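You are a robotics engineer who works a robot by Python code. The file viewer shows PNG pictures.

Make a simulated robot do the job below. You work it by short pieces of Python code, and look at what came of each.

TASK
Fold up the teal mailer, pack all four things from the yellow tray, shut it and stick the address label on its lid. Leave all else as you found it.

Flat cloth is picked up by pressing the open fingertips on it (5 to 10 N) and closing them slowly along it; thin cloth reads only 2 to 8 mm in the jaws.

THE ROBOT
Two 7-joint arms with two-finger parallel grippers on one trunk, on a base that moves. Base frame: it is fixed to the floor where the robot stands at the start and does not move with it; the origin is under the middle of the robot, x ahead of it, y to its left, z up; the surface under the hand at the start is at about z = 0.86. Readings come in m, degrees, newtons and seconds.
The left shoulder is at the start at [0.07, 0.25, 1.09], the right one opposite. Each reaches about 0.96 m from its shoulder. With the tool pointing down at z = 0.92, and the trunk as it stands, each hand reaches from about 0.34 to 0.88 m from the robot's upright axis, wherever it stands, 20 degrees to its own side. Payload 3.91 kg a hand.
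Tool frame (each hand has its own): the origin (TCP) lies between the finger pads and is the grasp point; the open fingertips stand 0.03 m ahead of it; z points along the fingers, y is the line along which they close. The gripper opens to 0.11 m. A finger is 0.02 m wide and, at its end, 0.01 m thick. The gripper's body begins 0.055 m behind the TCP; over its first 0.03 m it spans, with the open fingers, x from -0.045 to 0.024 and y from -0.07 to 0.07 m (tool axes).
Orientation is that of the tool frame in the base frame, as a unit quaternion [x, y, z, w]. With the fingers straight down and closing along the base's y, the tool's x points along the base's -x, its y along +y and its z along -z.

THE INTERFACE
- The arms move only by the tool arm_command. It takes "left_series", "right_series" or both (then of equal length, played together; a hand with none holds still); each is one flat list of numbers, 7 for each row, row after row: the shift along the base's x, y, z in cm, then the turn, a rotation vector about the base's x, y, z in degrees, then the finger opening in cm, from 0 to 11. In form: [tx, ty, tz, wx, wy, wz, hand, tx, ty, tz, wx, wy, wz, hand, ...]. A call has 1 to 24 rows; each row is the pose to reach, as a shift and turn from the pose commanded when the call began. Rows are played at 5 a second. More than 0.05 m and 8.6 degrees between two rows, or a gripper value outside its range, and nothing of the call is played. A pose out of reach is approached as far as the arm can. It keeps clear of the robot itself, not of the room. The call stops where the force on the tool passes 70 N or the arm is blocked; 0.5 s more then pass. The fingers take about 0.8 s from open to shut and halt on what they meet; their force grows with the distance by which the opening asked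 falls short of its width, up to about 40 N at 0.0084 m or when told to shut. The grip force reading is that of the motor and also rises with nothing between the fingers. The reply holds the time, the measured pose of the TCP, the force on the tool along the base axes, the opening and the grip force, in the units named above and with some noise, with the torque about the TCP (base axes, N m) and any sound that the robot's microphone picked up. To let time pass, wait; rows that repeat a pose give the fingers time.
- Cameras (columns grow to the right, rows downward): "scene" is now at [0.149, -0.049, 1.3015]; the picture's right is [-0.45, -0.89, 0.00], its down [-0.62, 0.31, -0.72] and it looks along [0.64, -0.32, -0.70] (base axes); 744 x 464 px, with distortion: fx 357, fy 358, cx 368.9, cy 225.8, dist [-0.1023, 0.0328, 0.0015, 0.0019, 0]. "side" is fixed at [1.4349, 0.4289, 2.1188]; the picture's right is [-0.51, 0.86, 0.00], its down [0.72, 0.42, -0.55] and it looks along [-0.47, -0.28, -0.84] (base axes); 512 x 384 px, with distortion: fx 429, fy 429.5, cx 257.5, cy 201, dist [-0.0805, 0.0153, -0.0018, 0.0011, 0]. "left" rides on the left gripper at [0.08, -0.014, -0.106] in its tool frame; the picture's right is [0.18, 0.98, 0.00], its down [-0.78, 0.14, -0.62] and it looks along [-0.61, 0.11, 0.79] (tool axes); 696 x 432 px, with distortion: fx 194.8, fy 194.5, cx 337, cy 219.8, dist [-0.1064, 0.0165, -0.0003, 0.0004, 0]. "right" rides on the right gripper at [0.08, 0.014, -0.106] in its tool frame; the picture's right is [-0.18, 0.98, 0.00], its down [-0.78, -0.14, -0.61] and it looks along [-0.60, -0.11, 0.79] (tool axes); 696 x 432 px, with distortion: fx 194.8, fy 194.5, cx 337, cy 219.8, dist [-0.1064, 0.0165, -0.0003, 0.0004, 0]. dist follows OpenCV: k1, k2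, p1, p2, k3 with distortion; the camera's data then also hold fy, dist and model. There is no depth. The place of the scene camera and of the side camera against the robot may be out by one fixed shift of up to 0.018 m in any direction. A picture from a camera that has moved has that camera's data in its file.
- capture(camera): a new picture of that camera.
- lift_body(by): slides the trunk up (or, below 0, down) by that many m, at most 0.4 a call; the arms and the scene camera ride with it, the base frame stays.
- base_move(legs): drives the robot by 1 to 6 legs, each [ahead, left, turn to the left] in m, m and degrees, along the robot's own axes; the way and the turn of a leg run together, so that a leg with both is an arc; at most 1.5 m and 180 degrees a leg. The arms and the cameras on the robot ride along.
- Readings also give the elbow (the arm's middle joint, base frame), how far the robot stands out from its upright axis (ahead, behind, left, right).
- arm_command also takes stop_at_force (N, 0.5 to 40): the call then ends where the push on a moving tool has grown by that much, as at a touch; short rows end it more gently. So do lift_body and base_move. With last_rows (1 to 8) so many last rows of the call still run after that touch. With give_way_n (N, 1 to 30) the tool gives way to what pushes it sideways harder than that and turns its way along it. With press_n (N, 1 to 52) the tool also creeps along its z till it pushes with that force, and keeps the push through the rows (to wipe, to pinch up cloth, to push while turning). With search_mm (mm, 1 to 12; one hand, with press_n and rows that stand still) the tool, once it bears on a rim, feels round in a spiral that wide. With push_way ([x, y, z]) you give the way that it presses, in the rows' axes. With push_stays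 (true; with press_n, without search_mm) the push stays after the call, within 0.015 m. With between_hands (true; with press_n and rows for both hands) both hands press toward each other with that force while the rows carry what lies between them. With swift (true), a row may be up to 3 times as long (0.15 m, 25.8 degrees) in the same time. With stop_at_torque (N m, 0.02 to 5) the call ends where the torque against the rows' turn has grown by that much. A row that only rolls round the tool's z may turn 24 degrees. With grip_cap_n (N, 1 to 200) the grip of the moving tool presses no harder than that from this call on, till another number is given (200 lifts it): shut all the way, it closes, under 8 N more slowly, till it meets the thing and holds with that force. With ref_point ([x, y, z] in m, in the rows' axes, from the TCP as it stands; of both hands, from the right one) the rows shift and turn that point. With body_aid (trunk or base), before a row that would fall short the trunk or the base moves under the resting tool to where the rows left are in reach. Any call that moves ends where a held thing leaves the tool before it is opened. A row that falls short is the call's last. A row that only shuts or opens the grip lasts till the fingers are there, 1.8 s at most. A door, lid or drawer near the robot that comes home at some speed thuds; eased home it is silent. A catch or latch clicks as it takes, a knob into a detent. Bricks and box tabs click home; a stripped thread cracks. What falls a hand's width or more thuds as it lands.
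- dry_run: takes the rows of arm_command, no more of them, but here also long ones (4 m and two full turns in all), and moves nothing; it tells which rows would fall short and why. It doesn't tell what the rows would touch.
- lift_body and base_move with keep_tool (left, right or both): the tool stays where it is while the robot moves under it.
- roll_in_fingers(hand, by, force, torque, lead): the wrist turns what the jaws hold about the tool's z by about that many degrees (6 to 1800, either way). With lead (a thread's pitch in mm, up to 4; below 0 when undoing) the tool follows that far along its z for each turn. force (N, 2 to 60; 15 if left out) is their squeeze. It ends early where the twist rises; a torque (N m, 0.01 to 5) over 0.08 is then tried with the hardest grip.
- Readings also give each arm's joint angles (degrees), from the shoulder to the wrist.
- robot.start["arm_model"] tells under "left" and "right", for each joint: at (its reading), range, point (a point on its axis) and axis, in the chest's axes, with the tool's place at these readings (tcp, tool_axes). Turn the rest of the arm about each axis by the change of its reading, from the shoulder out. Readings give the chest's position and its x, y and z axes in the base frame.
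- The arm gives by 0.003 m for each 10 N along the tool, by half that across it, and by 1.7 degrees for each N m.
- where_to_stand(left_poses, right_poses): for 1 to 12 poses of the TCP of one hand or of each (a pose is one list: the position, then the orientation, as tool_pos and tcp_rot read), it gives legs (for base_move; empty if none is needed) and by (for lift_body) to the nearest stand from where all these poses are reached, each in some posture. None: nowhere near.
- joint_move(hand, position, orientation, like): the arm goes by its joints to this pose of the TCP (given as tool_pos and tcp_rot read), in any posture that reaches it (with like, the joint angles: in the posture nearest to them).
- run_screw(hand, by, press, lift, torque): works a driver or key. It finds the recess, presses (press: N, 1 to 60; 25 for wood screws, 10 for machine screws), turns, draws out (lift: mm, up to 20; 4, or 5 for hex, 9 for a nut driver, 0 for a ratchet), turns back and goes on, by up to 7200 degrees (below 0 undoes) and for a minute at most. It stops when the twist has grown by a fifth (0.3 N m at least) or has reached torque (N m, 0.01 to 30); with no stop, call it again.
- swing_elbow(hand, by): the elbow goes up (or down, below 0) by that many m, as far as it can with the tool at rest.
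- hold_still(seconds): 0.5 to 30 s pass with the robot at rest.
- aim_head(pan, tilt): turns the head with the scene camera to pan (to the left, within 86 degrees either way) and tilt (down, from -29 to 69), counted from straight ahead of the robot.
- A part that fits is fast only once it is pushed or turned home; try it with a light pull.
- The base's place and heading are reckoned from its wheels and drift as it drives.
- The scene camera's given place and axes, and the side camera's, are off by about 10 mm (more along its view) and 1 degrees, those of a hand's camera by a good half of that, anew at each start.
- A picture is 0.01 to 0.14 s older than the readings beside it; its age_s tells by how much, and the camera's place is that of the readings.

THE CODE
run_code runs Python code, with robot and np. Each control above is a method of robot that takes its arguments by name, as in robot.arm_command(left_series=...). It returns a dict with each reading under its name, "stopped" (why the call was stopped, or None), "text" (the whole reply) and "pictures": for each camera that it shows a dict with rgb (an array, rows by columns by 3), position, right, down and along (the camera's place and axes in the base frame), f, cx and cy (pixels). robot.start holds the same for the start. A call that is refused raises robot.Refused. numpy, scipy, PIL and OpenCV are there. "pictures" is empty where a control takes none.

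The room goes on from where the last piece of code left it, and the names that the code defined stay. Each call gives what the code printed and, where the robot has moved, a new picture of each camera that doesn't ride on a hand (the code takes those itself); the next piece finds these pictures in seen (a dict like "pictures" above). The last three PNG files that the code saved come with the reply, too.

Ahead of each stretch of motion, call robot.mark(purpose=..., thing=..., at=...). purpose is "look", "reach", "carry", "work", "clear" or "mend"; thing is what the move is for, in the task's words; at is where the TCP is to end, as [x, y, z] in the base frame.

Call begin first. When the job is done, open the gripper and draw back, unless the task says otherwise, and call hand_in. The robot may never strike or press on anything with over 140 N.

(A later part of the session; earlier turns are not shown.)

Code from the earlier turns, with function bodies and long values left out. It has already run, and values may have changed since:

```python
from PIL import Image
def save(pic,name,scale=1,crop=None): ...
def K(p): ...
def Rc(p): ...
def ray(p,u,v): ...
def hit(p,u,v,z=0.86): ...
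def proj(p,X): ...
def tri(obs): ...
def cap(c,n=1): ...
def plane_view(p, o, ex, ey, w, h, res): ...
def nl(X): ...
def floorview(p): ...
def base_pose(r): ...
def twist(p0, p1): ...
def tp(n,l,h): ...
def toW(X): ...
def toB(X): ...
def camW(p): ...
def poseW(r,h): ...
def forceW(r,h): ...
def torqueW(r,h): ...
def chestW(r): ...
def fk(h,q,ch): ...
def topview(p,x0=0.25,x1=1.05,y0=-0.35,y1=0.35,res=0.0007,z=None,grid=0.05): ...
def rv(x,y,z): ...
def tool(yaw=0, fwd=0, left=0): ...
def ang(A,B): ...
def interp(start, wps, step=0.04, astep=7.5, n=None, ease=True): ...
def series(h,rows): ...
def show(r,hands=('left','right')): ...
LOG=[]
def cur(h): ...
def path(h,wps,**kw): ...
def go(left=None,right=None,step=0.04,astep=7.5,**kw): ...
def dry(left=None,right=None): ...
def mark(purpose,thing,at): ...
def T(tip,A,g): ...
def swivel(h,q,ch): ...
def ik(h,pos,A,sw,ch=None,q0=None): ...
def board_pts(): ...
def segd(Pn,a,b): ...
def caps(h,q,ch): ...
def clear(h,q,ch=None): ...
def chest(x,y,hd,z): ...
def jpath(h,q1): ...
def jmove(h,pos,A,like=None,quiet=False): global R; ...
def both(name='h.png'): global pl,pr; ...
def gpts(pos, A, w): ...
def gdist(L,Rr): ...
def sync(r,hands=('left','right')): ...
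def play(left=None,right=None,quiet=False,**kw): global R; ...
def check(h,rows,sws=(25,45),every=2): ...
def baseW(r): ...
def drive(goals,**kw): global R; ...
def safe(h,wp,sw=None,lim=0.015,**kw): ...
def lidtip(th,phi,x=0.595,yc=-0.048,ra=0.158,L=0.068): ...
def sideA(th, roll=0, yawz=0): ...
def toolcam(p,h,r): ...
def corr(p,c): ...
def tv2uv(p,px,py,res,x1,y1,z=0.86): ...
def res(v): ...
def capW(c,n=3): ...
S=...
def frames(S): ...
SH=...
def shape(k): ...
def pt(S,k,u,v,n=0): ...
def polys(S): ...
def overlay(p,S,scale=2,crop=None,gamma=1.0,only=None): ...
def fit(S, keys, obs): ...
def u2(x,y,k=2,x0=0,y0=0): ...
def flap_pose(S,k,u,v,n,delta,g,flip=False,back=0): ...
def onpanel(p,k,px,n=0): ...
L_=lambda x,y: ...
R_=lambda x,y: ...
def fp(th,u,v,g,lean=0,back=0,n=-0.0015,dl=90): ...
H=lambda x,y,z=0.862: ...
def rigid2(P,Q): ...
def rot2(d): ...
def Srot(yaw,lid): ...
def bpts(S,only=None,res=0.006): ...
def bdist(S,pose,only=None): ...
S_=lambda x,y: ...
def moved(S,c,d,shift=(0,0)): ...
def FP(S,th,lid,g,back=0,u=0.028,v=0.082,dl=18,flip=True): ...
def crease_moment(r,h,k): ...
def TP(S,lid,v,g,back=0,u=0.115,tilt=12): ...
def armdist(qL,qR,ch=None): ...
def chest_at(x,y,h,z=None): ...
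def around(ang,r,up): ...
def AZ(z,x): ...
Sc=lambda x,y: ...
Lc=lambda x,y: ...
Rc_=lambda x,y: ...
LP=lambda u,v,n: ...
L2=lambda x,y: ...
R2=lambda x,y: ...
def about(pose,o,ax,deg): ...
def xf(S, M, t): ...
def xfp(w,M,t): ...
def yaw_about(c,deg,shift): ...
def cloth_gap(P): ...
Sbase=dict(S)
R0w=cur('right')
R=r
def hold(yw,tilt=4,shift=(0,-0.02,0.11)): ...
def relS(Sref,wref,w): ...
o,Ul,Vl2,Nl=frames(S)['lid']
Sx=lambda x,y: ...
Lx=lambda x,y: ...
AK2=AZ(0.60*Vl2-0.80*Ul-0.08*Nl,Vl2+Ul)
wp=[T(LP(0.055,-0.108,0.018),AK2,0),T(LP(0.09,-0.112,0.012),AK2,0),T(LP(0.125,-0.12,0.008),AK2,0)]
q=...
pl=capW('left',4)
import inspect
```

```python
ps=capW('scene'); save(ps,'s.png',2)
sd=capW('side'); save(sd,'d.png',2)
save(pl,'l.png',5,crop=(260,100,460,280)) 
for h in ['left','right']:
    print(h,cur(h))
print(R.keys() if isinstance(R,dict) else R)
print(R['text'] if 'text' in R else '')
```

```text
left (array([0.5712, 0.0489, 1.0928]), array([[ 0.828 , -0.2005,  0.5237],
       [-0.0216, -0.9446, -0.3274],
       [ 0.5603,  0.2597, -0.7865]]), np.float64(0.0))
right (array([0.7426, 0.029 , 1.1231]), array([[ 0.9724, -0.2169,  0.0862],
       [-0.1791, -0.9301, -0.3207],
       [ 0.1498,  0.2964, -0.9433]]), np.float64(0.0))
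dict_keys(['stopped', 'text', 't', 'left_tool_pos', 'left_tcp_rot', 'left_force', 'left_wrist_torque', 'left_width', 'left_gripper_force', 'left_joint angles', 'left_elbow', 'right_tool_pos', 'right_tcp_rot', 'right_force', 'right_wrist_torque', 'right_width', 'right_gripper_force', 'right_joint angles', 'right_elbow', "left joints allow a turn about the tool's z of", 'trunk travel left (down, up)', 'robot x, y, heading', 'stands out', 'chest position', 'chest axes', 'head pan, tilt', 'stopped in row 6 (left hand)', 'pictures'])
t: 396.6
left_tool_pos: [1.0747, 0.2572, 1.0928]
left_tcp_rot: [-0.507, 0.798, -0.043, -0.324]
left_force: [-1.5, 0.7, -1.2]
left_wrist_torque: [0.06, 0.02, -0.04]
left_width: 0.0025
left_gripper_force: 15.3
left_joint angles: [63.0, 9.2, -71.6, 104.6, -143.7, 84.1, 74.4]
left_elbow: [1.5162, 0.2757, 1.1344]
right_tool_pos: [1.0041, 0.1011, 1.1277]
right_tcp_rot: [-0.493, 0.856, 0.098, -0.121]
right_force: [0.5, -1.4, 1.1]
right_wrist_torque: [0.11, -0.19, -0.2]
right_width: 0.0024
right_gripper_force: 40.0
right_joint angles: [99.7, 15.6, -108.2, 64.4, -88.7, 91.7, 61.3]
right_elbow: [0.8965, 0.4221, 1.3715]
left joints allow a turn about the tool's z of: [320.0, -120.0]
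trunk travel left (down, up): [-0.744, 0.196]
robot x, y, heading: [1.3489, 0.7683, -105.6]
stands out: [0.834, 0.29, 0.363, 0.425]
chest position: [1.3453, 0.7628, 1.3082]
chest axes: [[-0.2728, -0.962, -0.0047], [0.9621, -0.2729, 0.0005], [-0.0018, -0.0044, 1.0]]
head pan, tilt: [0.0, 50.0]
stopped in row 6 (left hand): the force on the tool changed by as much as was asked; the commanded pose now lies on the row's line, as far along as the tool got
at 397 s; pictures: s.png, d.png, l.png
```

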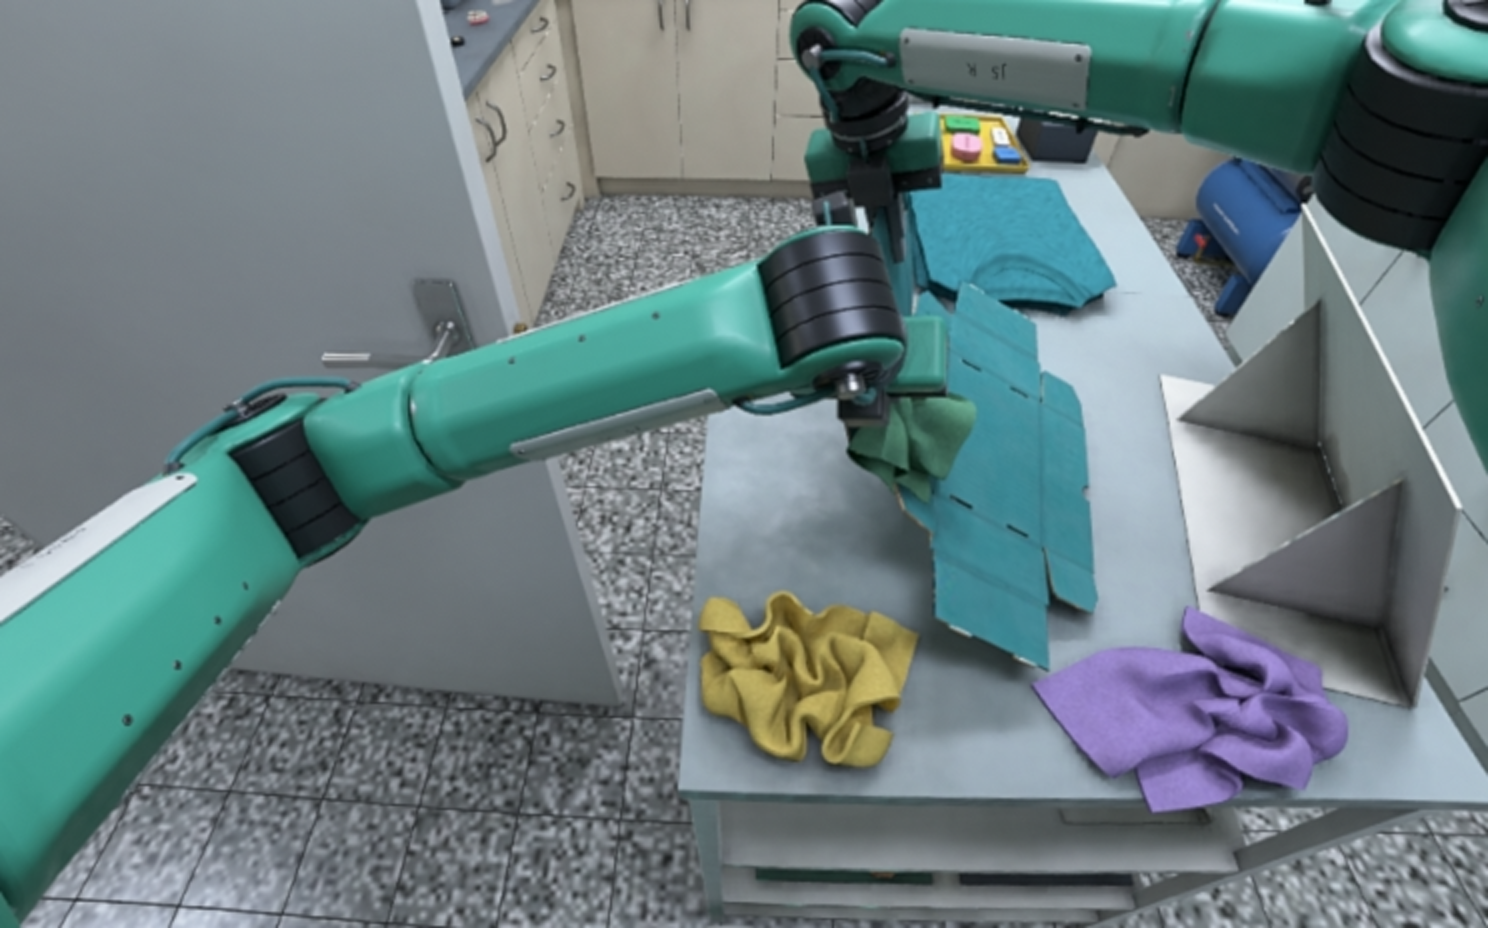

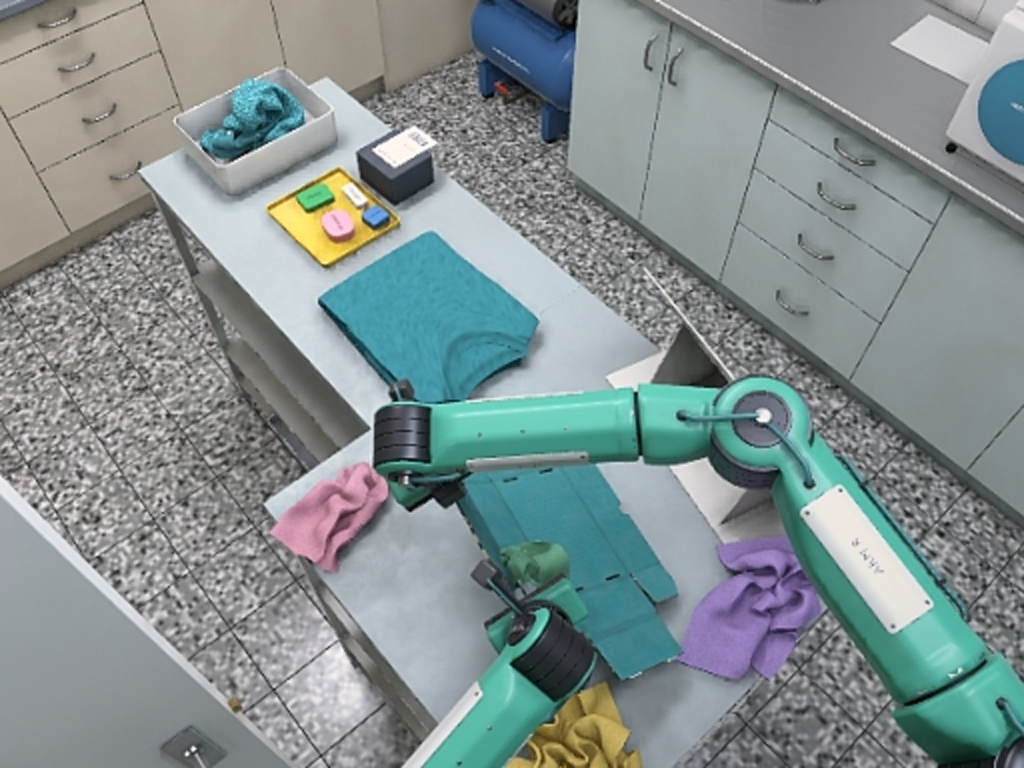

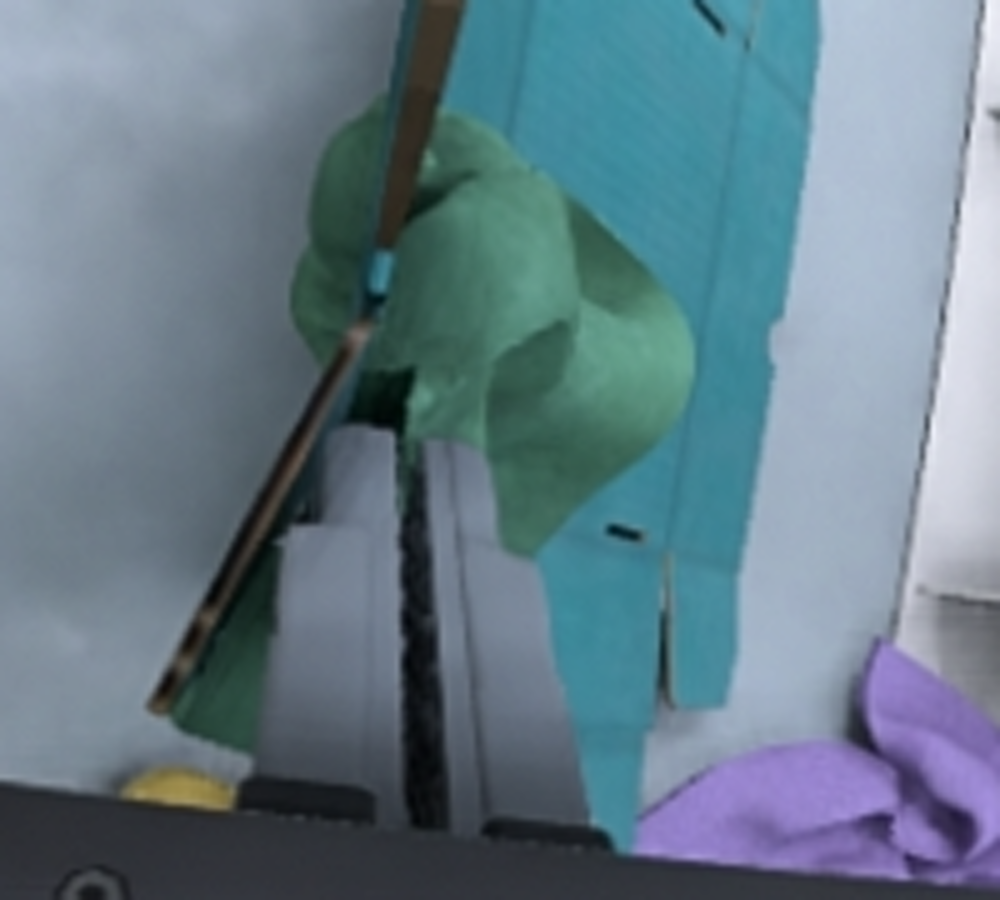

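```python
im=overlay(pl,S,scale=5,crop=(240,60,480,280),gamma=1.0,only=['lid','tuck','dustN'])
print(type(im))
try:
    im.save('o.png')
except Exception as e:
    from PIL import Image
    Image.fromarray(im).save('o.png')
F=frames(S); print(F.keys()); print(F['lid']); print(F['dustN'])
print(LOG[-3:])
print(AK2)
print(hold(0)[:2], R0w, Sbase)
```

```text
, 16.1, -108.9, 66.2, -90.6, 90.2, 62.3]\nright_elbow: [0.8931, 0.4225, 1.37]\nleft joints allow a turn about the tool's z of: [280.0, -110.0]\ntrunk travel left (down, up): [-0.744, 0.196]\nrobot x, y, heading: [1.3489, 0.7683, -105.6]\nstands out: [0.83, 0.29, 0.333, 0.428]\nchest position: [1.3453, 0.7628, 1.3082]\nchest axes: [[-0.2728, -0.962, -0.0047], [0.9621, -0.2729, 0.0006], [-0.0019, -0.0044, 1.0]]\nhead pan, tilt: [0.0, 50.0]", 't': 392.1, 'left_tool_pos': [1.0437, 0.2612, 1.0472], 'left_tcp_rot': [-0.512, 0.795, -0.045, -0.323], 'left_force': [2.0, 0.0, 0.7], 'left_mean force': [1.36, -0.41, 0.31], 'left_wrist_torque': [-0.02, -0.02, 0.07], 'left_width': 0.0031, 'left_gripper_force': 17.1, 'left_joint angles': [60.6, 5.4, -75.0, 98.3, -147.9, 80.0, 75.4], 'left_elbow': [1.493, 0.2912, 1.1166], 'right_tool_pos': [1.0004, 0.0994, 1.1234], 'right_tcp_rot': [-0.496, 0.852, 0.091, -0.14], 'right_force': [-1.9, 0.5, -0.8], 'right_mean force': [-1.35, 0.37, -1.11], 'right_wrist_torque': [-0.06, 0.02, 0.2], 'right_width': 0.0024, 'right_gripper_force': 40.1, 'right_joint angles': [99.9, 16.1, -108.9, 66.2, -90.6, 90.2, 62.3], 'right_elbow': [0.8931, 0.4225, 1.37], "left joints allow a turn about the tool's z of": [280.0, -110.0], 'trunk travel left (down, up)': [-0.744, 0.196], 'robot x, y, heading': [1.3489, 0.7683, -105.6], 'stands out': [0.83, 0.29, 0.333, 0.428], 'chest position': [1.3453, 0.7628, 1.3082], 'chest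 axes': [[-0.2728, -0.962, -0.0047], [0.9621, -0.2729, 0.0006], [-0.0019, -0.0044, 1.0]], 'head pan, tilt': [0.0, 50.0], 'pictures': {}}, {'stopped': "stopped in row 3 (left hand): the force on the tool changed by as much as was asked; the commanded pose now lies on the row's line, as far along as the tool got", 'text': "t: 393.5\nleft_tool_pos: [1.0413, 0.2659, 1.0564]\nleft_tcp_rot: [-0.512, 0.795, -0.043, -0.323]\nleft_force: [1.5, -2.4, -1.1]\nleft_wrist_torque: [0.04, 0.01, 0.04]\nleft_width: 0.0031\nleft_gripper_force: 16.3\nleft_joint angles: [61.0, 4.9, -74.7, 98.9, -147.7, 81.1, 75.9]\nleft_elbow: [1.4863, 0.2886, 1.12]\nright_tool_pos: [1.0011, 0.1021, 1.1232]\nright_tcp_rot: [-0.5, 0.85, 0.099, -0.134]\nright_force: [-1.6, 2.4, 0.1]\nright_wrist_torque: [0.25, 0.01, 0.16]\nright_width: 0.0024\nright_gripper_force: 39.6\nright_joint angles: [99.8, 15.8, -108.9, 65.5, -90.0, 91.0, 61.2]\nright_elbow: [0.9002, 0.4258, 1.368]\nleft joints allow a turn about the tool's z of: [290.0, -110.0]\ntrunk travel left (down, up): [-0.744, 0.196]\nrobot x, y, heading: [1.3489, 0.7683, -105.6]\nstands out: [0.831, 0.29, 0.33, 0.426]\nchest position: [1.3452, 0.7629, 1.3082]\nchest axes: [[-0.2728, -0.962, -0.0047], [0.9621, -0.2728, 0.0006], [-0.0019, -0.0044, 1.0]]\nhead pan, tilt: [0.0, 50.0]\nstopped in row 3 (left hand): the force on the tool changed by as much as was asked; the commanded pose now lies on the row's line, as far along as the tool got", 't': 393.5, 'left_tool_pos': [1.0413, 0.2659, 1.0564], 'left_tcp_rot': [-0.512, 0.795, -0.043, -0.323], 'left_force': [1.5, -2.4, -1.1], 'left_wrist_torque': [0.04, 0.01, 0.04], 'left_width': 0.0031, 'left_gripper_force': 16.3, 'left_joint angles': [61.0, 4.9, -74.7, 98.9, -147.7, 81.1, 75.9], 'left_elbow': [1.4863, 0.2886,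 1.12], 'right_tool_pos': [1.0011, 0.1021, 1.1232], 'right_tcp_rot': [-0.5, 0.85, 0.099, -0.134], 'right_force': [-1.6, 2.4, 0.1], 'right_wrist_torque': [0.25, 0.01, 0.16], 'right_width': 0.0024, 'right_gripper_force': 39.6, 'right_joint angles': [99.8, 15.8, -108.9, 65.5, -90.0, 91.0, 61.2], 'right_elbow': [0.9002, 0.4258, 1.368], "left joints allow a turn about the tool's z of": [290.0, -110.0], 'trunk travel left (down, up)': [-0.744, 0.196], 'robot x, y, heading': [1.3489, 0.7683, -105.6], 'stands out': [0.831, 0.29, 0.33, 0.426], 'chest position': [1.3452, 0.7629, 1.3082], 'chest axes': [[-0.2728, -0.962, -0.0047], [0.9621, -0.2728, 0.0006], [-0.0019, -0.0044, 1.0]], 'head pan, tilt': [0.0, 50.0], 'stopped in row 3 (left hand)': "the force on the tool changed by as much as was asked; the commanded pose now lies on the row's line, as far along as the tool got", 'pictures': {}}, {'stopped': "stopped in row 6 (left hand): the force on the tool changed by as much as was asked; the commanded pose now lies on the row's line, as far along as the tool got", 'text': "t: 396.6\nleft_tool_pos: [1.0747, 0.2572, 1.0928]\nleft_tcp_rot: [-0.507, 0.798, -0.043, -0.324]\nleft_force: [-1.5, 0.7, -1.2]\nleft_wrist_torque: [0.06, 0.02, -0.04]\nleft_width: 0.0025\nleft_gripper_force: 15.3\nleft_joint angles: [63.0, 9.2, -71.6, 104.6, -143.7, 84.1, 74.4]\nleft_elbow: [1.5162, 0.2757, 1.1344]\nright_tool_pos: [1.0041, 0.1011, 1.1277]\nright_tcp_rot: [-0.493, 0.856, 0.098, -0.121]\nright_force: [0.5, -1.4, 1.1]\nright_wrist_torque: [0.11, -0.19, -0.2]\nright_width: 0.0024\nright_gripper_force: 40.0\nright_joint angles: [99.7, 15.6, -108.2, 64.4, -88.7, 91.7, 61.3]\nright_elbow: [0.8965, 0.4221, 1.3715]\nleft joints allow a turn about the tool's z of: [320.0, -120.0]\ntrunk travel left (down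, up): [-0.744, 0.196]\nrobot x, y, heading: [1.3489, 0.7683, -105.6]\nstands out: [0.834, 0.29, 0.363, 0.425]\nchest position: [1.3453, 0.7628, 1.3082]\nchest axes: [[-0.2728, -0.962, -0.0047], [0.9621, -0.2729, 0.0005], [-0.0018, -0.0044, 1.0]]\nhead pan, tilt: [0.0, 50.0]\nstopped in row 6 (left hand): the force on the tool changed by as much as was asked; the commanded pose now lies on the row's line, as far along as the tool got", 't': 396.6, 'left_tool_pos': [1.0747, 0.2572, 1.0928], 'left_tcp_rot': [-0.507, 0.798, -0.043, -0.324], 'left_force': [-1.5, 0.7, -1.2], 'left_wrist_torque': [0.06, 0.02, -0.04], 'left_width': 0.0025, 'left_gripper_force': 15.3, 'left_joint angles': [63.0, 9.2, -71.6, 104.6, -143.7, 84.1, 74.4], 'left_elbow': [1.5162, 0.2757, 1.1344], 'right_tool_pos': [1.0041, 0.1011, 1.1277], 'right_tcp_rot': [-0.493, 0.856, 0.098, -0.121], 'right_force': [0.5, -1.4, 1.1], 'right_wrist_torque': [0.11, -0.19, -0.2], 'right_width': 0.0024, 'right_gripper_force': 40.0, 'right_joint angles': [99.7, 15.6, -108.2, 64.4, -88.7, 91.7, 61.3], 'right_elbow': [0.8965, 0.4221, 1.3715], "left joints allow a turn about the tool's z of": [320.0, -120.0], 'trunk travel left (down, up)': [-0.744, 0.196], 'robot x, y, heading': [1.3489, 0.7683, -105.6], 'stands out': [0.834, 0.29, 0.363, 0.425], 'chest position': [1.3453, 0.7628, 1.3082], 'chest axes': [[-0.2728, -0.962, -0.0047], [0.9621, -0.2729, 0.0005], [-0.0018, -0.0044, 1.0]], 'head pan, tilt': [0.0, 50.0], 'stopped in row 6 (left hand)': "the force on the tool changed by as much as was asked; the commanded pose now lies on the row's line, as far along as the tool got", 'pictures': {}}]
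[[ 0.8265 -0.194   0.5285]
 [-0.0143 -0.9457 -0.3248]
 [ 0.5628  0.2609 -0.7843]]
({'x': np.float64(0.7095551743663375), 'y': np.float64(-0.10586536287889944), 'yaw': np.float64(2.9498030173498595), 'z': np.float64(0.9830487770226416), 'roll': np.float64(3.0350082608560776), 'pitch': np.float64(0.24705200138605998), 'front': 0, 'back': 0, 'lid': 68.52939000734224, 'tuck': 0, 'dustN': -23.151607151991357, 'dustF': 3.485546429481298, 'eFN': 10.092850213149177, 'eFF': 0, 'eBN': 13.105038941999515, 'eBF': 0, 'sideN': 3.4883204209714482, 'sideF': 0, 'innN': 0, 'innF': 0}, (array([0.7417, 0.0734, 1.1231]), array([[ 0.9801,  0.0811,  0.1811],
       [ 0.1302, -0.9516, -0.2783],
       [ 0.1498,  0.2964, -0.9433]]), 0)) (array([0.7456, 0.0982, 0.9994]), array([[ 0.9875,  0.117 ,  0.1059],
       [ 0.1466, -0.9282, -0.3419],
       [ 0.0583,  0.3531, -0.9338]]), 0) {'x': 0.7041625677208572, 'y': -0.0905772254198586, 'yaw': 3.347942917886108, 'z': 0.8751297741718265, 'roll': -0.6575141503725042, 'pitch': 5.22566537060212, 'front': 0, 'back': 0, 'lid': 68.52939000734224, 'tuck': 0, 'dustN': -23.151607151991357, 'dustF': 3.485546429481298, 'eFN': 10.092850213149177, 'eFF': 0, 'eBN': 13.105038941999515, 'eBF': 0, 'sideN': 3.4883204209714482, 'sideF': 0, 'innN': 0, 'innF': 0}
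at 397 s; pictures: o.png
```

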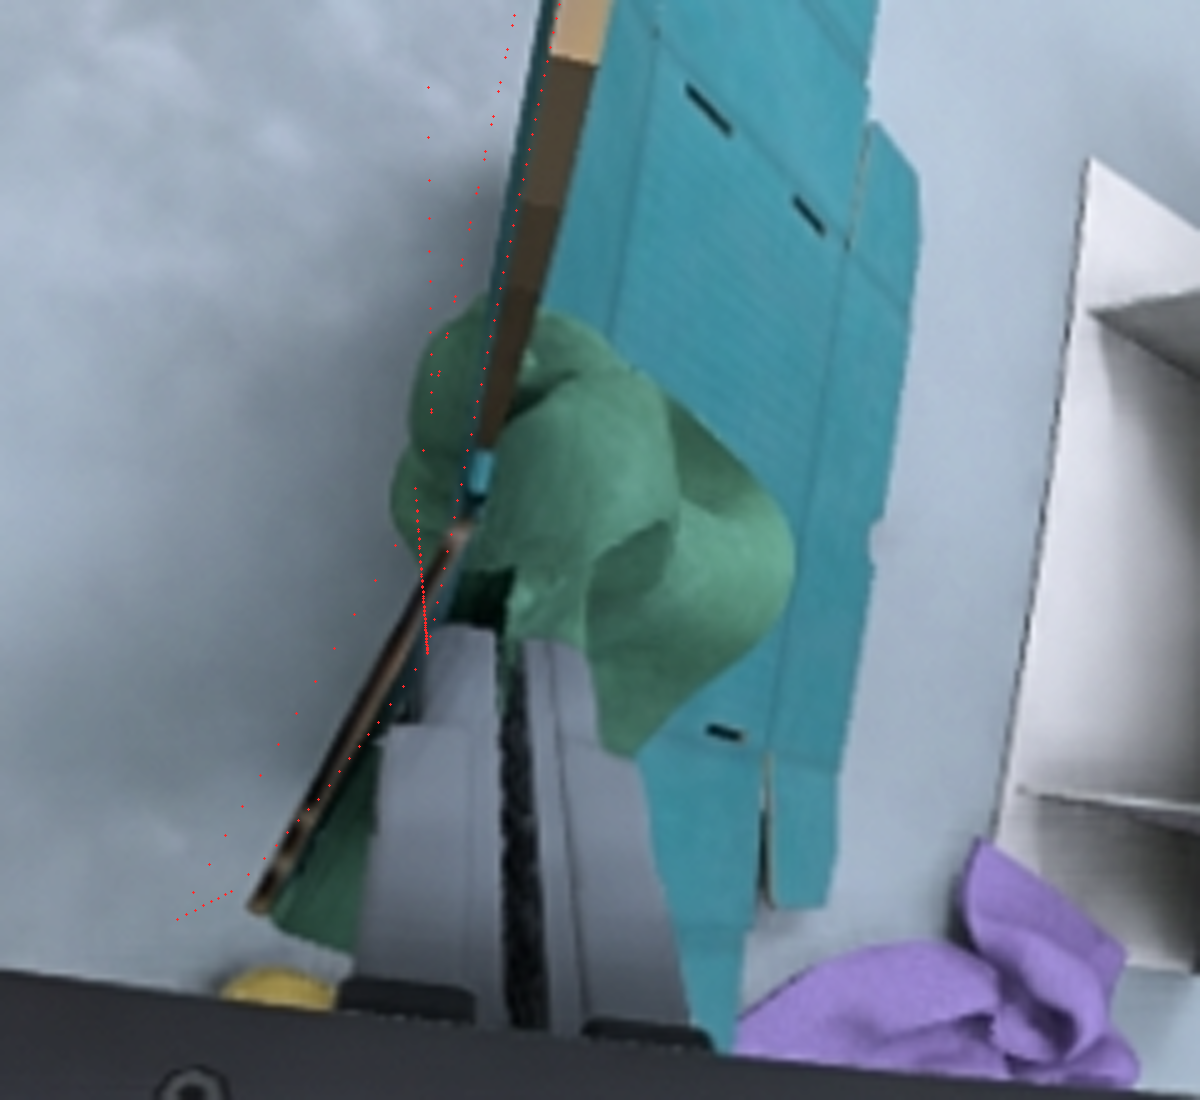

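```python
o=LP(0,0,0); eu=LP(1,0,0)-o; ev=LP(0,1,0)-o; en=LP(0,0,1)-o
ML=np.c_[eu,ev,en]; print(o.round(3),ML.round(3))
pL,AL,gL=cur('left'); pR,AR,gR=cur('right')
tip=pL+0.03*AL[:,2]; print('tip lid',(ML.T@(tip-o)).round(4))
print('left axes in lid',(ML.T@AL).round(2))
qL=R['left_joint angles']; qR=R['right_joint angles']
print('armdist',armdist(qL,qR), 'gdist',gdist((pL,AL,0.003),(pR,AR,0.003)))
d=0.93*eu-0.36*ev
swL=swivel('left',qL,chestW()) if callable(chestW) else None
print(swL)
for s in [0.03,0.06,0.09,0.12]:
    p=pL+d*s+0.004*en
    out=ik('left',p,AL,swL,None,qL)
    q=out[0] if isinstance(out,tuple) else out
    print(s,p.round(3),np.round(q,0),armdist(q,qR),gdist((p,AL,0.003),(pR,AR,0.003)),clear('left',q))
```

```text
[ 0.692 -0.002  0.99 ] [[ 0.086  0.966 -0.245]
 [ 0.304 -0.26  -0.917]
 [ 0.949 -0.004  0.316]]
tip lid [ 0.0785 -0.112   0.013 ]
left axes in lid [[ 0.6  -0.06 -0.8 ]
 [ 0.8   0.05  0.59]
 [-0.01  1.   -0.08]]
armdist 0.056 gdist 0.062
Traceback (most recent call last):
  File "code140", line 9, in <module>
    swL=swivel('left',qL,chestW()) if callable(chestW) else None
                         ~~~~~~^^
TypeError: chestW() missing 1 required positional argument: 'r'
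at 397 s; pictures: none, as the robot has not moved
```

```python
ch=chestW(R); print(ch)
swL=swivel('left',qL,ch); swR=swivel('right',qR,ch); print(swL,swR)
out=ik('left',pL,AL,swL,None,qL); print(out)
for s in [0.03,0.06,0.09,0.12]:
    p=pL+d*s+0.004*en
    out=ik('left',p,AL,swL,None,qL)
    q=out[0] if isinstance(out,tuple) else out
    print(s,p.round(3),np.round(q,0),armdist(q,qR),gdist((p,AL,0.003),(pR,AR,0.003)),clear('left',q))
for s in [0.03,0.06,0.09]:
    p=pR-eu*s
    out=ik('right',p,AR,swR,None,qR)
    q=out[0] if isinstance(out,tuple) else out
    print('R',s,p.round(3),np.round(q,0),armdist(qL,q),gdist((pL,AL,0.003),(p,AR,0.003)),clear('right',q))
```

```text
(array([0.0068, 0.15  , 1.3082]), array([[ 0.9992, -0.0378,  0.0047],
       [ 0.0378,  0.9993, -0.0004],
       [-0.0047,  0.0005,  1.    ]]))
-28.958139966522243 18.102746242586406
(array([  63.0435,    9.0529,  -71.5842,  103.9133, -143.3639,   83.7341,
         73.9864]), np.float64(6.756608808864397e-15))
0.03 [0.562 0.057 1.121] [  65.   10.  -70.  107. -141.   87.   75.] 0.047 0.067 (array([0.72 , 0.414, 0.394, 0.345, 0.433]), np.float64(0.242))
0.06 [0.554 0.068 1.147] [  66.   10.  -68.  110. -139.   90.   75.] 0.047 0.072 (array([0.724, 0.432, 0.409, 0.36 , 0.45 ]), np.float64(0.238))
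0.09 [0.546 0.079 1.174] [  68.   11.  -66.  112. -136.   93.   75.] 0.054 0.078 (array([0.729, 0.452, 0.425, 0.376, 0.467]), np.float64(0.234))
0.12 [0.538 0.09  1.2  ] [  70.   12.  -63.  114. -133.   96.   76.] 0.067 0.084 (array([0.732, 0.472, 0.443, 0.393, 0.485]), np.float64(0.23))
R 0.03 [0.74  0.02  1.095] [  97.   17. -109.   66.  -93.   89.   63.] 0.038 0.056 (array([0.197, 0.209, 0.402, 0.353, 0.426]), np.float64(0.284))
R 0.06 [0.737 0.011 1.066] [  95.   18. -110.   67.  -94.   86.   63.] 0.031 0.05 (array([0.182, 0.193, 0.389, 0.341, 0.412]), np.float64(0.294))
R 0.09 [0.735 0.002 1.038] [  93.   19. -110.   68.  -96.   84.   64.] 0.03 0.045 (array([0.168, 0.178, 0.377, 0.33 , 0.401]), np.float64(0.303))
at 397 s; pictures: none, as the robot has not moved
```

```python
def lf(r=None):
    r=r or R
    o=LP(0,0,0); ML=np.c_[LP(1,0,0)-o,LP(0,1,0)-o,LP(0,0,1)-o]
    p,A,g=cur('left'); tip=p+0.03*A[:,2]
    print('tip lid',(ML.T@(tip-o)).round(4),'F lid',(ML.T@forceW(r,'left')).round(1),'Fr lid',(ML.T@forceW(r,'right')).round(1),'w',r['left_width'],r['left_gripper_force'],r['stopped'])
p1=pL+d*0.012+0.003*en; p2=pL+d*0.07+0.003*en
mark('mend','green cloth caught on the mailer lid',p2)
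r=go(left=[(p1,AL,0),(p2,AL,0)],step=0.012,stop_at_force=10)
lf(r)
pl=capW('left'); pr=capW('right'); save(pl,'l.png',5,crop=(240,80,480,280)); save(pr,'r.png',4,crop=(240,100,500,300))
```

```text
t 399.9 stopped: stopped in row 6 (left hand): the force on the tool changed by as much as was asked; the commanded pose now lies on the row's line, as far along as the tool got
  left tcp [0.5569 0.0651 1.1443] tip [0.5728 0.0553 1.1208] z [ 0.53 -0.33 -0.78] F [ 2.7 -0.8 -3.1] T [-0.01 -0.03  0.01] w 0.0024 gf 14.8 
     elbow [0.43 0.47 1.16] [66.1, 10.3, -68.0, 109.7, -139.5, 89.8, 75.3]
  >> left joints allow a turn about the tool's z of: [320.0, -120.0]
  >> stopped in row 6 (left hand): the force on the tool changed by as much as was asked; the commanded pose now lies on the row's line, as far along as the tool got
tip lid [ 0.1323 -0.1312  0.0183] F lid [-3.   2.8 -0.9] Fr lid [ 2.3 -1.1  0.2] w 0.0024 14.8 stopped in row 6 (left hand): the force on the tool changed by as much as was asked; the commanded pose now lies on the row's line, as far along as the tool got
at 400 s; pictures: scene, side, l.png, r.png
```

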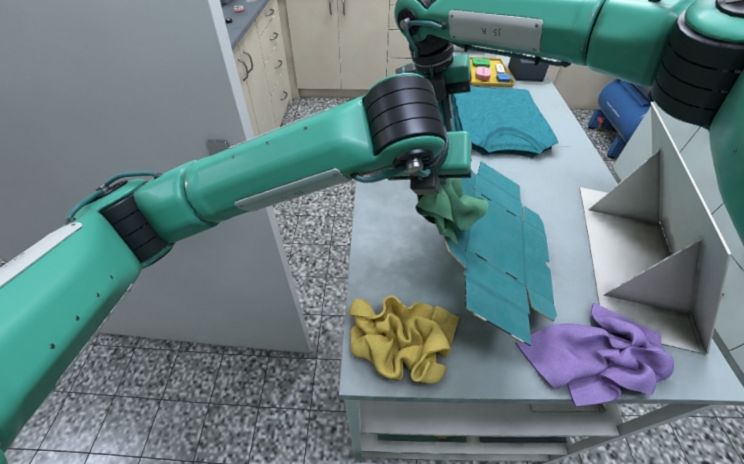

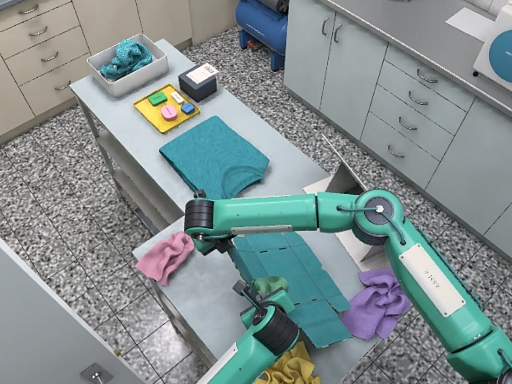

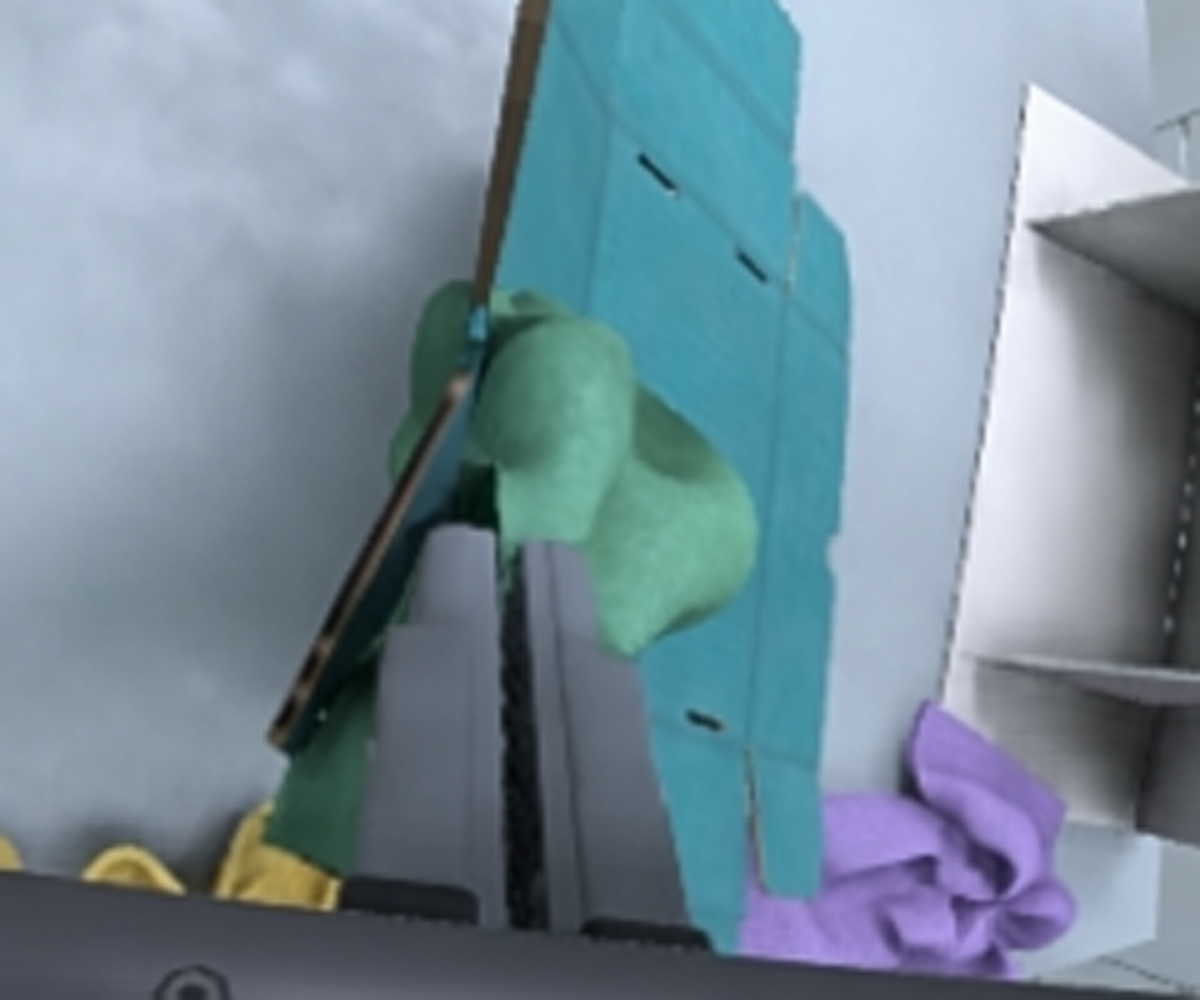

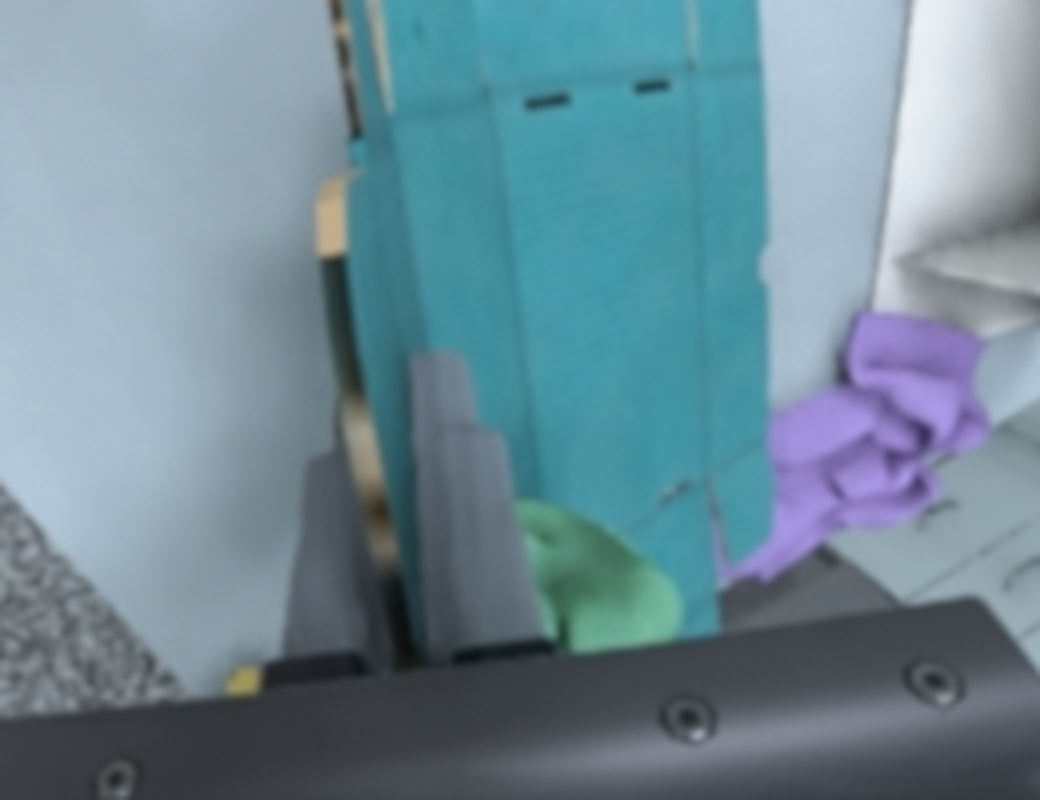

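```python
ps=capW('scene',6); save(ps,'s.png',6,crop=(390,150,580,360))
sd=capW('side',6); save(sd,'d.png',7,crop=(200,210,360,350))
im=overlay(pl,S,scale=3,crop=(200,0,520,300),gamma=1.0,only=['lid','tuck','dustN']); im.save('o.png')
print(R['right_tool_pos'],R['right_wrist_torque'],R['right_force'])
```

```text
Traceback (most recent call last):
  File "code143", line 3, in <module>
    im=overlay(pl,S,scale=3,crop=(200,0,520,300),gamma=1.0,only=['lid','tuck','dustN']); im.save('o.png')
                                                                                         ^^^^^^^
AttributeError: 'numpy.ndarray' object has no attribute 'save'. Did you mean: 'ravel'?
at 400 s; pictures: s.png, d.png
```

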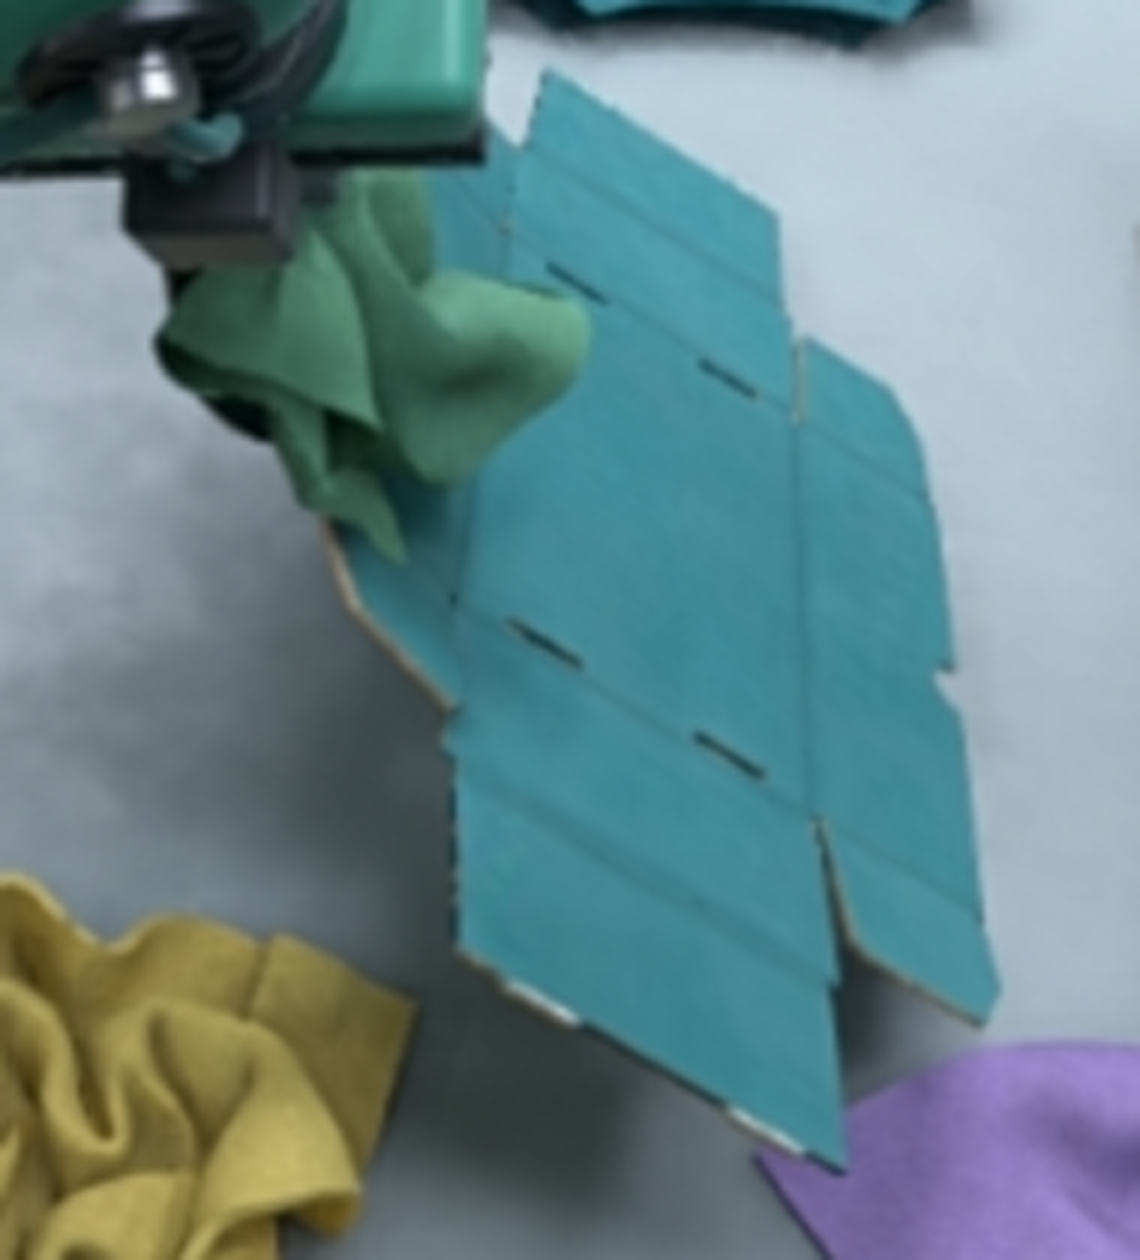

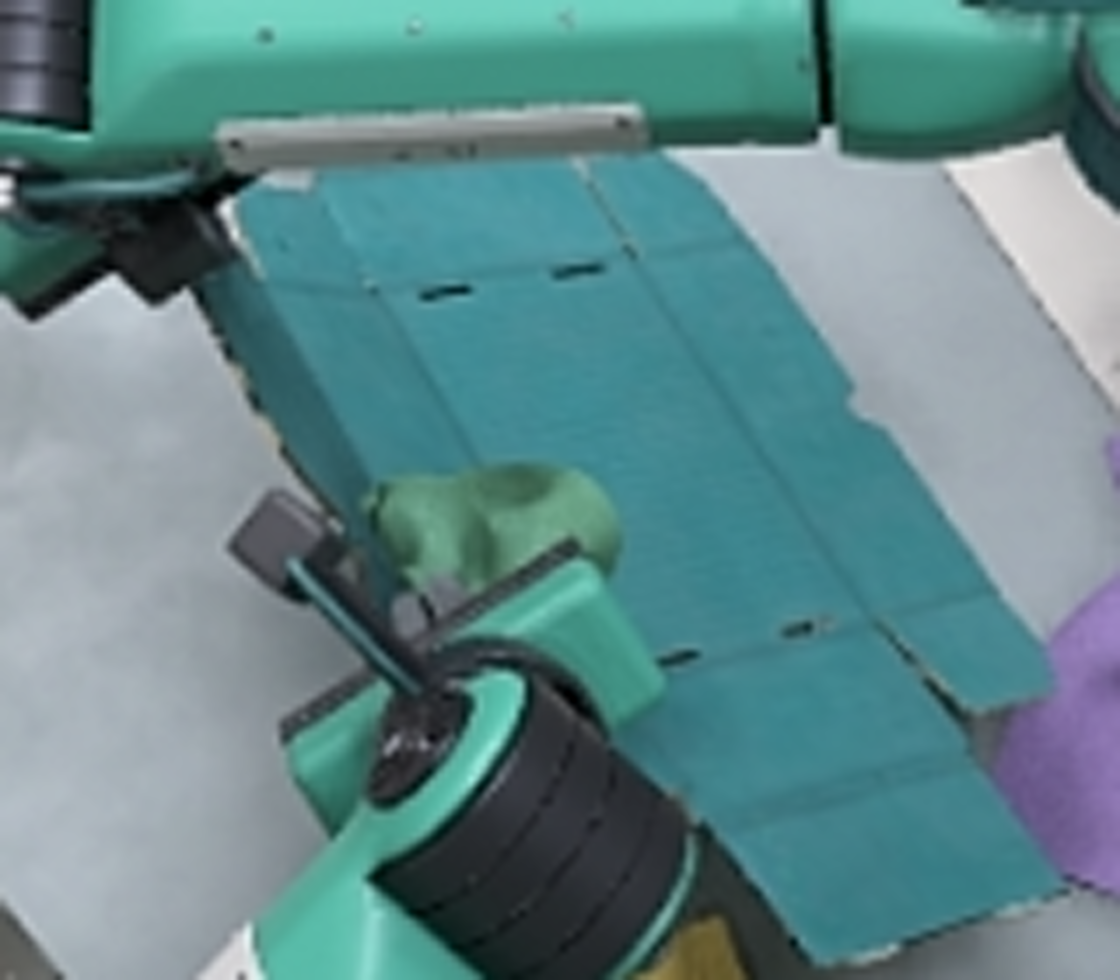

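```python
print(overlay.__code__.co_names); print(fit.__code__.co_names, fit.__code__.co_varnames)
import dis
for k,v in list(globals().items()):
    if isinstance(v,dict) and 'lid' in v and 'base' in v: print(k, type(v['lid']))
F=frames(S)
S0=dict(S); 
for k in S0: S0[k]=0
F0=frames(S0)
for k in F0: print(k,[np.round(x,4).tolist() for x in F0[k]])
```

```text
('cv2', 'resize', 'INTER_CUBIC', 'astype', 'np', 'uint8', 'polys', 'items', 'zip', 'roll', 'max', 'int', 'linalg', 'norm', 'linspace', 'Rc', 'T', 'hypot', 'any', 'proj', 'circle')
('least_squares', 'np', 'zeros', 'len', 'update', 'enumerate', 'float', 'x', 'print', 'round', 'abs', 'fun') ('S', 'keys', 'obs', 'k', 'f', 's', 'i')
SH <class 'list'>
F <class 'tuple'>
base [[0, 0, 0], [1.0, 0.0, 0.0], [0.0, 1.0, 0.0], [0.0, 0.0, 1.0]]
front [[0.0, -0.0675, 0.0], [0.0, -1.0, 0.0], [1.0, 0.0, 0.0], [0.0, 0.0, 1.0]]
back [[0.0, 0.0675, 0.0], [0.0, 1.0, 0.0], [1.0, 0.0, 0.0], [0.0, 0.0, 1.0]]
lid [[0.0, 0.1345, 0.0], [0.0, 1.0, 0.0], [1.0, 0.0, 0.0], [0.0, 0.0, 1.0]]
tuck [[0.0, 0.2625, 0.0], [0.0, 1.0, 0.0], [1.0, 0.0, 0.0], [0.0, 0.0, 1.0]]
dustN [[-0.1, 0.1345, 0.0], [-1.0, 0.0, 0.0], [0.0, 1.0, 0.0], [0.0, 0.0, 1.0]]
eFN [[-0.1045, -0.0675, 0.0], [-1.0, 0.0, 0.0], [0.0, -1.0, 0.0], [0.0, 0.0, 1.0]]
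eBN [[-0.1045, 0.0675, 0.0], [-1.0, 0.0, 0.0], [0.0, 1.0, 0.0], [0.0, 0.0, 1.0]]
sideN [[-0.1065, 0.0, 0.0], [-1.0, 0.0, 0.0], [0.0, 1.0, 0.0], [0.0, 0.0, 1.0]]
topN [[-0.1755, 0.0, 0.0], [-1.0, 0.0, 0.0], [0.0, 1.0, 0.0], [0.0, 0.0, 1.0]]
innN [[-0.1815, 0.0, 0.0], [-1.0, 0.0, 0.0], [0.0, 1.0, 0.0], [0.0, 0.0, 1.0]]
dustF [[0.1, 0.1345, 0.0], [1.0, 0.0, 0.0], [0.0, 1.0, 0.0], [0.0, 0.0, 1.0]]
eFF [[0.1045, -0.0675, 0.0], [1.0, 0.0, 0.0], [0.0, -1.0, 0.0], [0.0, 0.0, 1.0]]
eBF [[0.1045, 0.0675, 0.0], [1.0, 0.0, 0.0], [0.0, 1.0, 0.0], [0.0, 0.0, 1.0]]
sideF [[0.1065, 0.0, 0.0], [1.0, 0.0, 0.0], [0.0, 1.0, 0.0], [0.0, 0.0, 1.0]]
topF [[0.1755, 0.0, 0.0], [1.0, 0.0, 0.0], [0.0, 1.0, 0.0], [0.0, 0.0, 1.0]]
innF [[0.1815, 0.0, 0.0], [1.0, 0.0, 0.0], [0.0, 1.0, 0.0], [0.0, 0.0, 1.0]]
at 400 s; pictures: none, as the robot has not moved
```

```python
for k in SH: print(k,np.round(SH[k],4).tolist())
from scipy.optimize import least_squares
from PIL import Image
def fit2(S,keys,obs,pri=None,extra=None):
    def f(x):
        s=dict(S); s.update(zip(keys,x)); out=[]
        for p,k,uvn,px,w in obs:
            out+=list((np.ravel(proj(p,pt(s,k,*uvn)))[:2]-np.array(px))*w)
        for k,sg in (pri or {}).items(): out.append((s[k]-S[k])/sg)
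        if extra: out+=list(extra(s))
        return np.array(out)
    x0=np.array([float(S[k]) for k in keys]); sc=np.array([0.01 if k in 'xyz' else 3. for k in keys])
    r=least_squares(f,x0,x_scale=sc); s=dict(S); s.update(zip(keys,map(float,r.x)))
    print({k:round(s[k],4) for k in keys}); print('res',np.round(r.fun,1))
    return s
def ov(p,S,name,scale=3,crop=None,only=None):
    Image.fromarray(overlay(p,S,scale=scale,crop=crop,only=only)).save(name)
def px(x,y,k,x0,y0): return ((x+0.5)/k-0.5+x0,(y+0.5)/k-0.5+y0)
a=0.1005
sc=lambda x,y:px(x,y,6,390,150); lc=lambda x,y:px(x,y,5,240,80)
obs=[(ps,'base',(a,0.035,0),sc(577,283),1),(ps,'base',(a,-0.035,0),sc(728,378),1),(ps,'base',(-a,0.035,0),sc(545,642),1),(ps,'base',(-a,-0.035,0),sc(728,755),1),
(pl,'base',(a,0.035,0),lc(658,172),1),(pl,'base',(a,-0.035,0),lc(752,265),1),(pl,'base',(-a,-0.035,0),lc(705,720),1),
(pl,'lid',(0.128,-0.1,-0.0015),lc(478,335),1),(pl,'tuck',(0,-0.0915,-0.0015),lc(480,305),1)]
S1=fit2(S,['x','y','z','yaw','roll','pitch','lid','back'],obs,pri={'back':10},extra=lambda s:[(pt(s,'lid',0,0,0)-(pR+0.002*0)-0)@(pt(s,'lid',0,0,1)-pt(s,'lid',0,0,0))/0.002,((pt(s,'lid',0,0,1)-pt(s,'lid',0,0,0))@AR[:,0])/0.03,((pt(s,'lid',0,0,1)-pt(s,'lid',0,0,0))@AR[:,2])/0.03])
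ov(pl,S1,'o.png',3,(200,0,520,300)); ov(ps,S1,'o2.png',5,(390,150,580,360))
```

```text
base [[-0.1065, -0.0675], [0.1065, -0.0675], [0.1065, 0.0675], [-0.1065, 0.0675]]
front [[0.0, -0.1045], [0.067, -0.1045], [0.067, 0.1045], [0.0, 0.1045]]
back [[0.0, -0.1045], [0.067, -0.1045], [0.067, 0.1045], [0.0, 0.1045]]
lid [[0.0, -0.1], [0.128, -0.1], [0.128, 0.1], [0.0, 0.1]]
tuck [[0.0, -0.0915], [0.048, -0.0915], [0.059, -0.087], [0.063, -0.077], [0.063, 0.077], [0.059, 0.087], [0.048, 0.0915], [0.0, 0.0915]]
dus [[0.0, 0.002], [0.02, 0.01], [0.04, 0.03], [0.052, 0.055], [0.057, 0.07], [0.057, 0.103], [0.0, 0.12]]
eF [[0.0, 0.003], [0.063, 0.003], [0.063, 0.047], [0.04, 0.06], [0.0, 0.064]]
eB [[0.0, 0.003], [0.063, 0.003], [0.063, 0.047], [0.04, 0.06], [0.0, 0.064]]
sid [[0.0, -0.067], [0.069, -0.067], [0.069, 0.067], [0.0, 0.067]]
top [[0.0, -0.063], [0.006, -0.063], [0.006, 0.063], [0.0, 0.063]]
inn [[0.0, -0.063], [0.066, -0.06], [0.066, 0.06], [0.0, 0.063]]
{'x': 0.6262, 'y': -0.1017, 'z': 0.9334, 'yaw': -17.5452, 'roll': 23.2505, 'pitch': 10.3942, 'lid': 37.4611, 'back': 12.7939}
res [-0.   0.2 -0.4  0.7  0.  -0.2 -0.2  0.1  0.5  0.1 -0.5  0.   1.1 -0.8
 -0.9  2.6  0.4 -2.6  1.3  1.   0.2  0.8]
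at 400 s; pictures: o.png, o2.png
```

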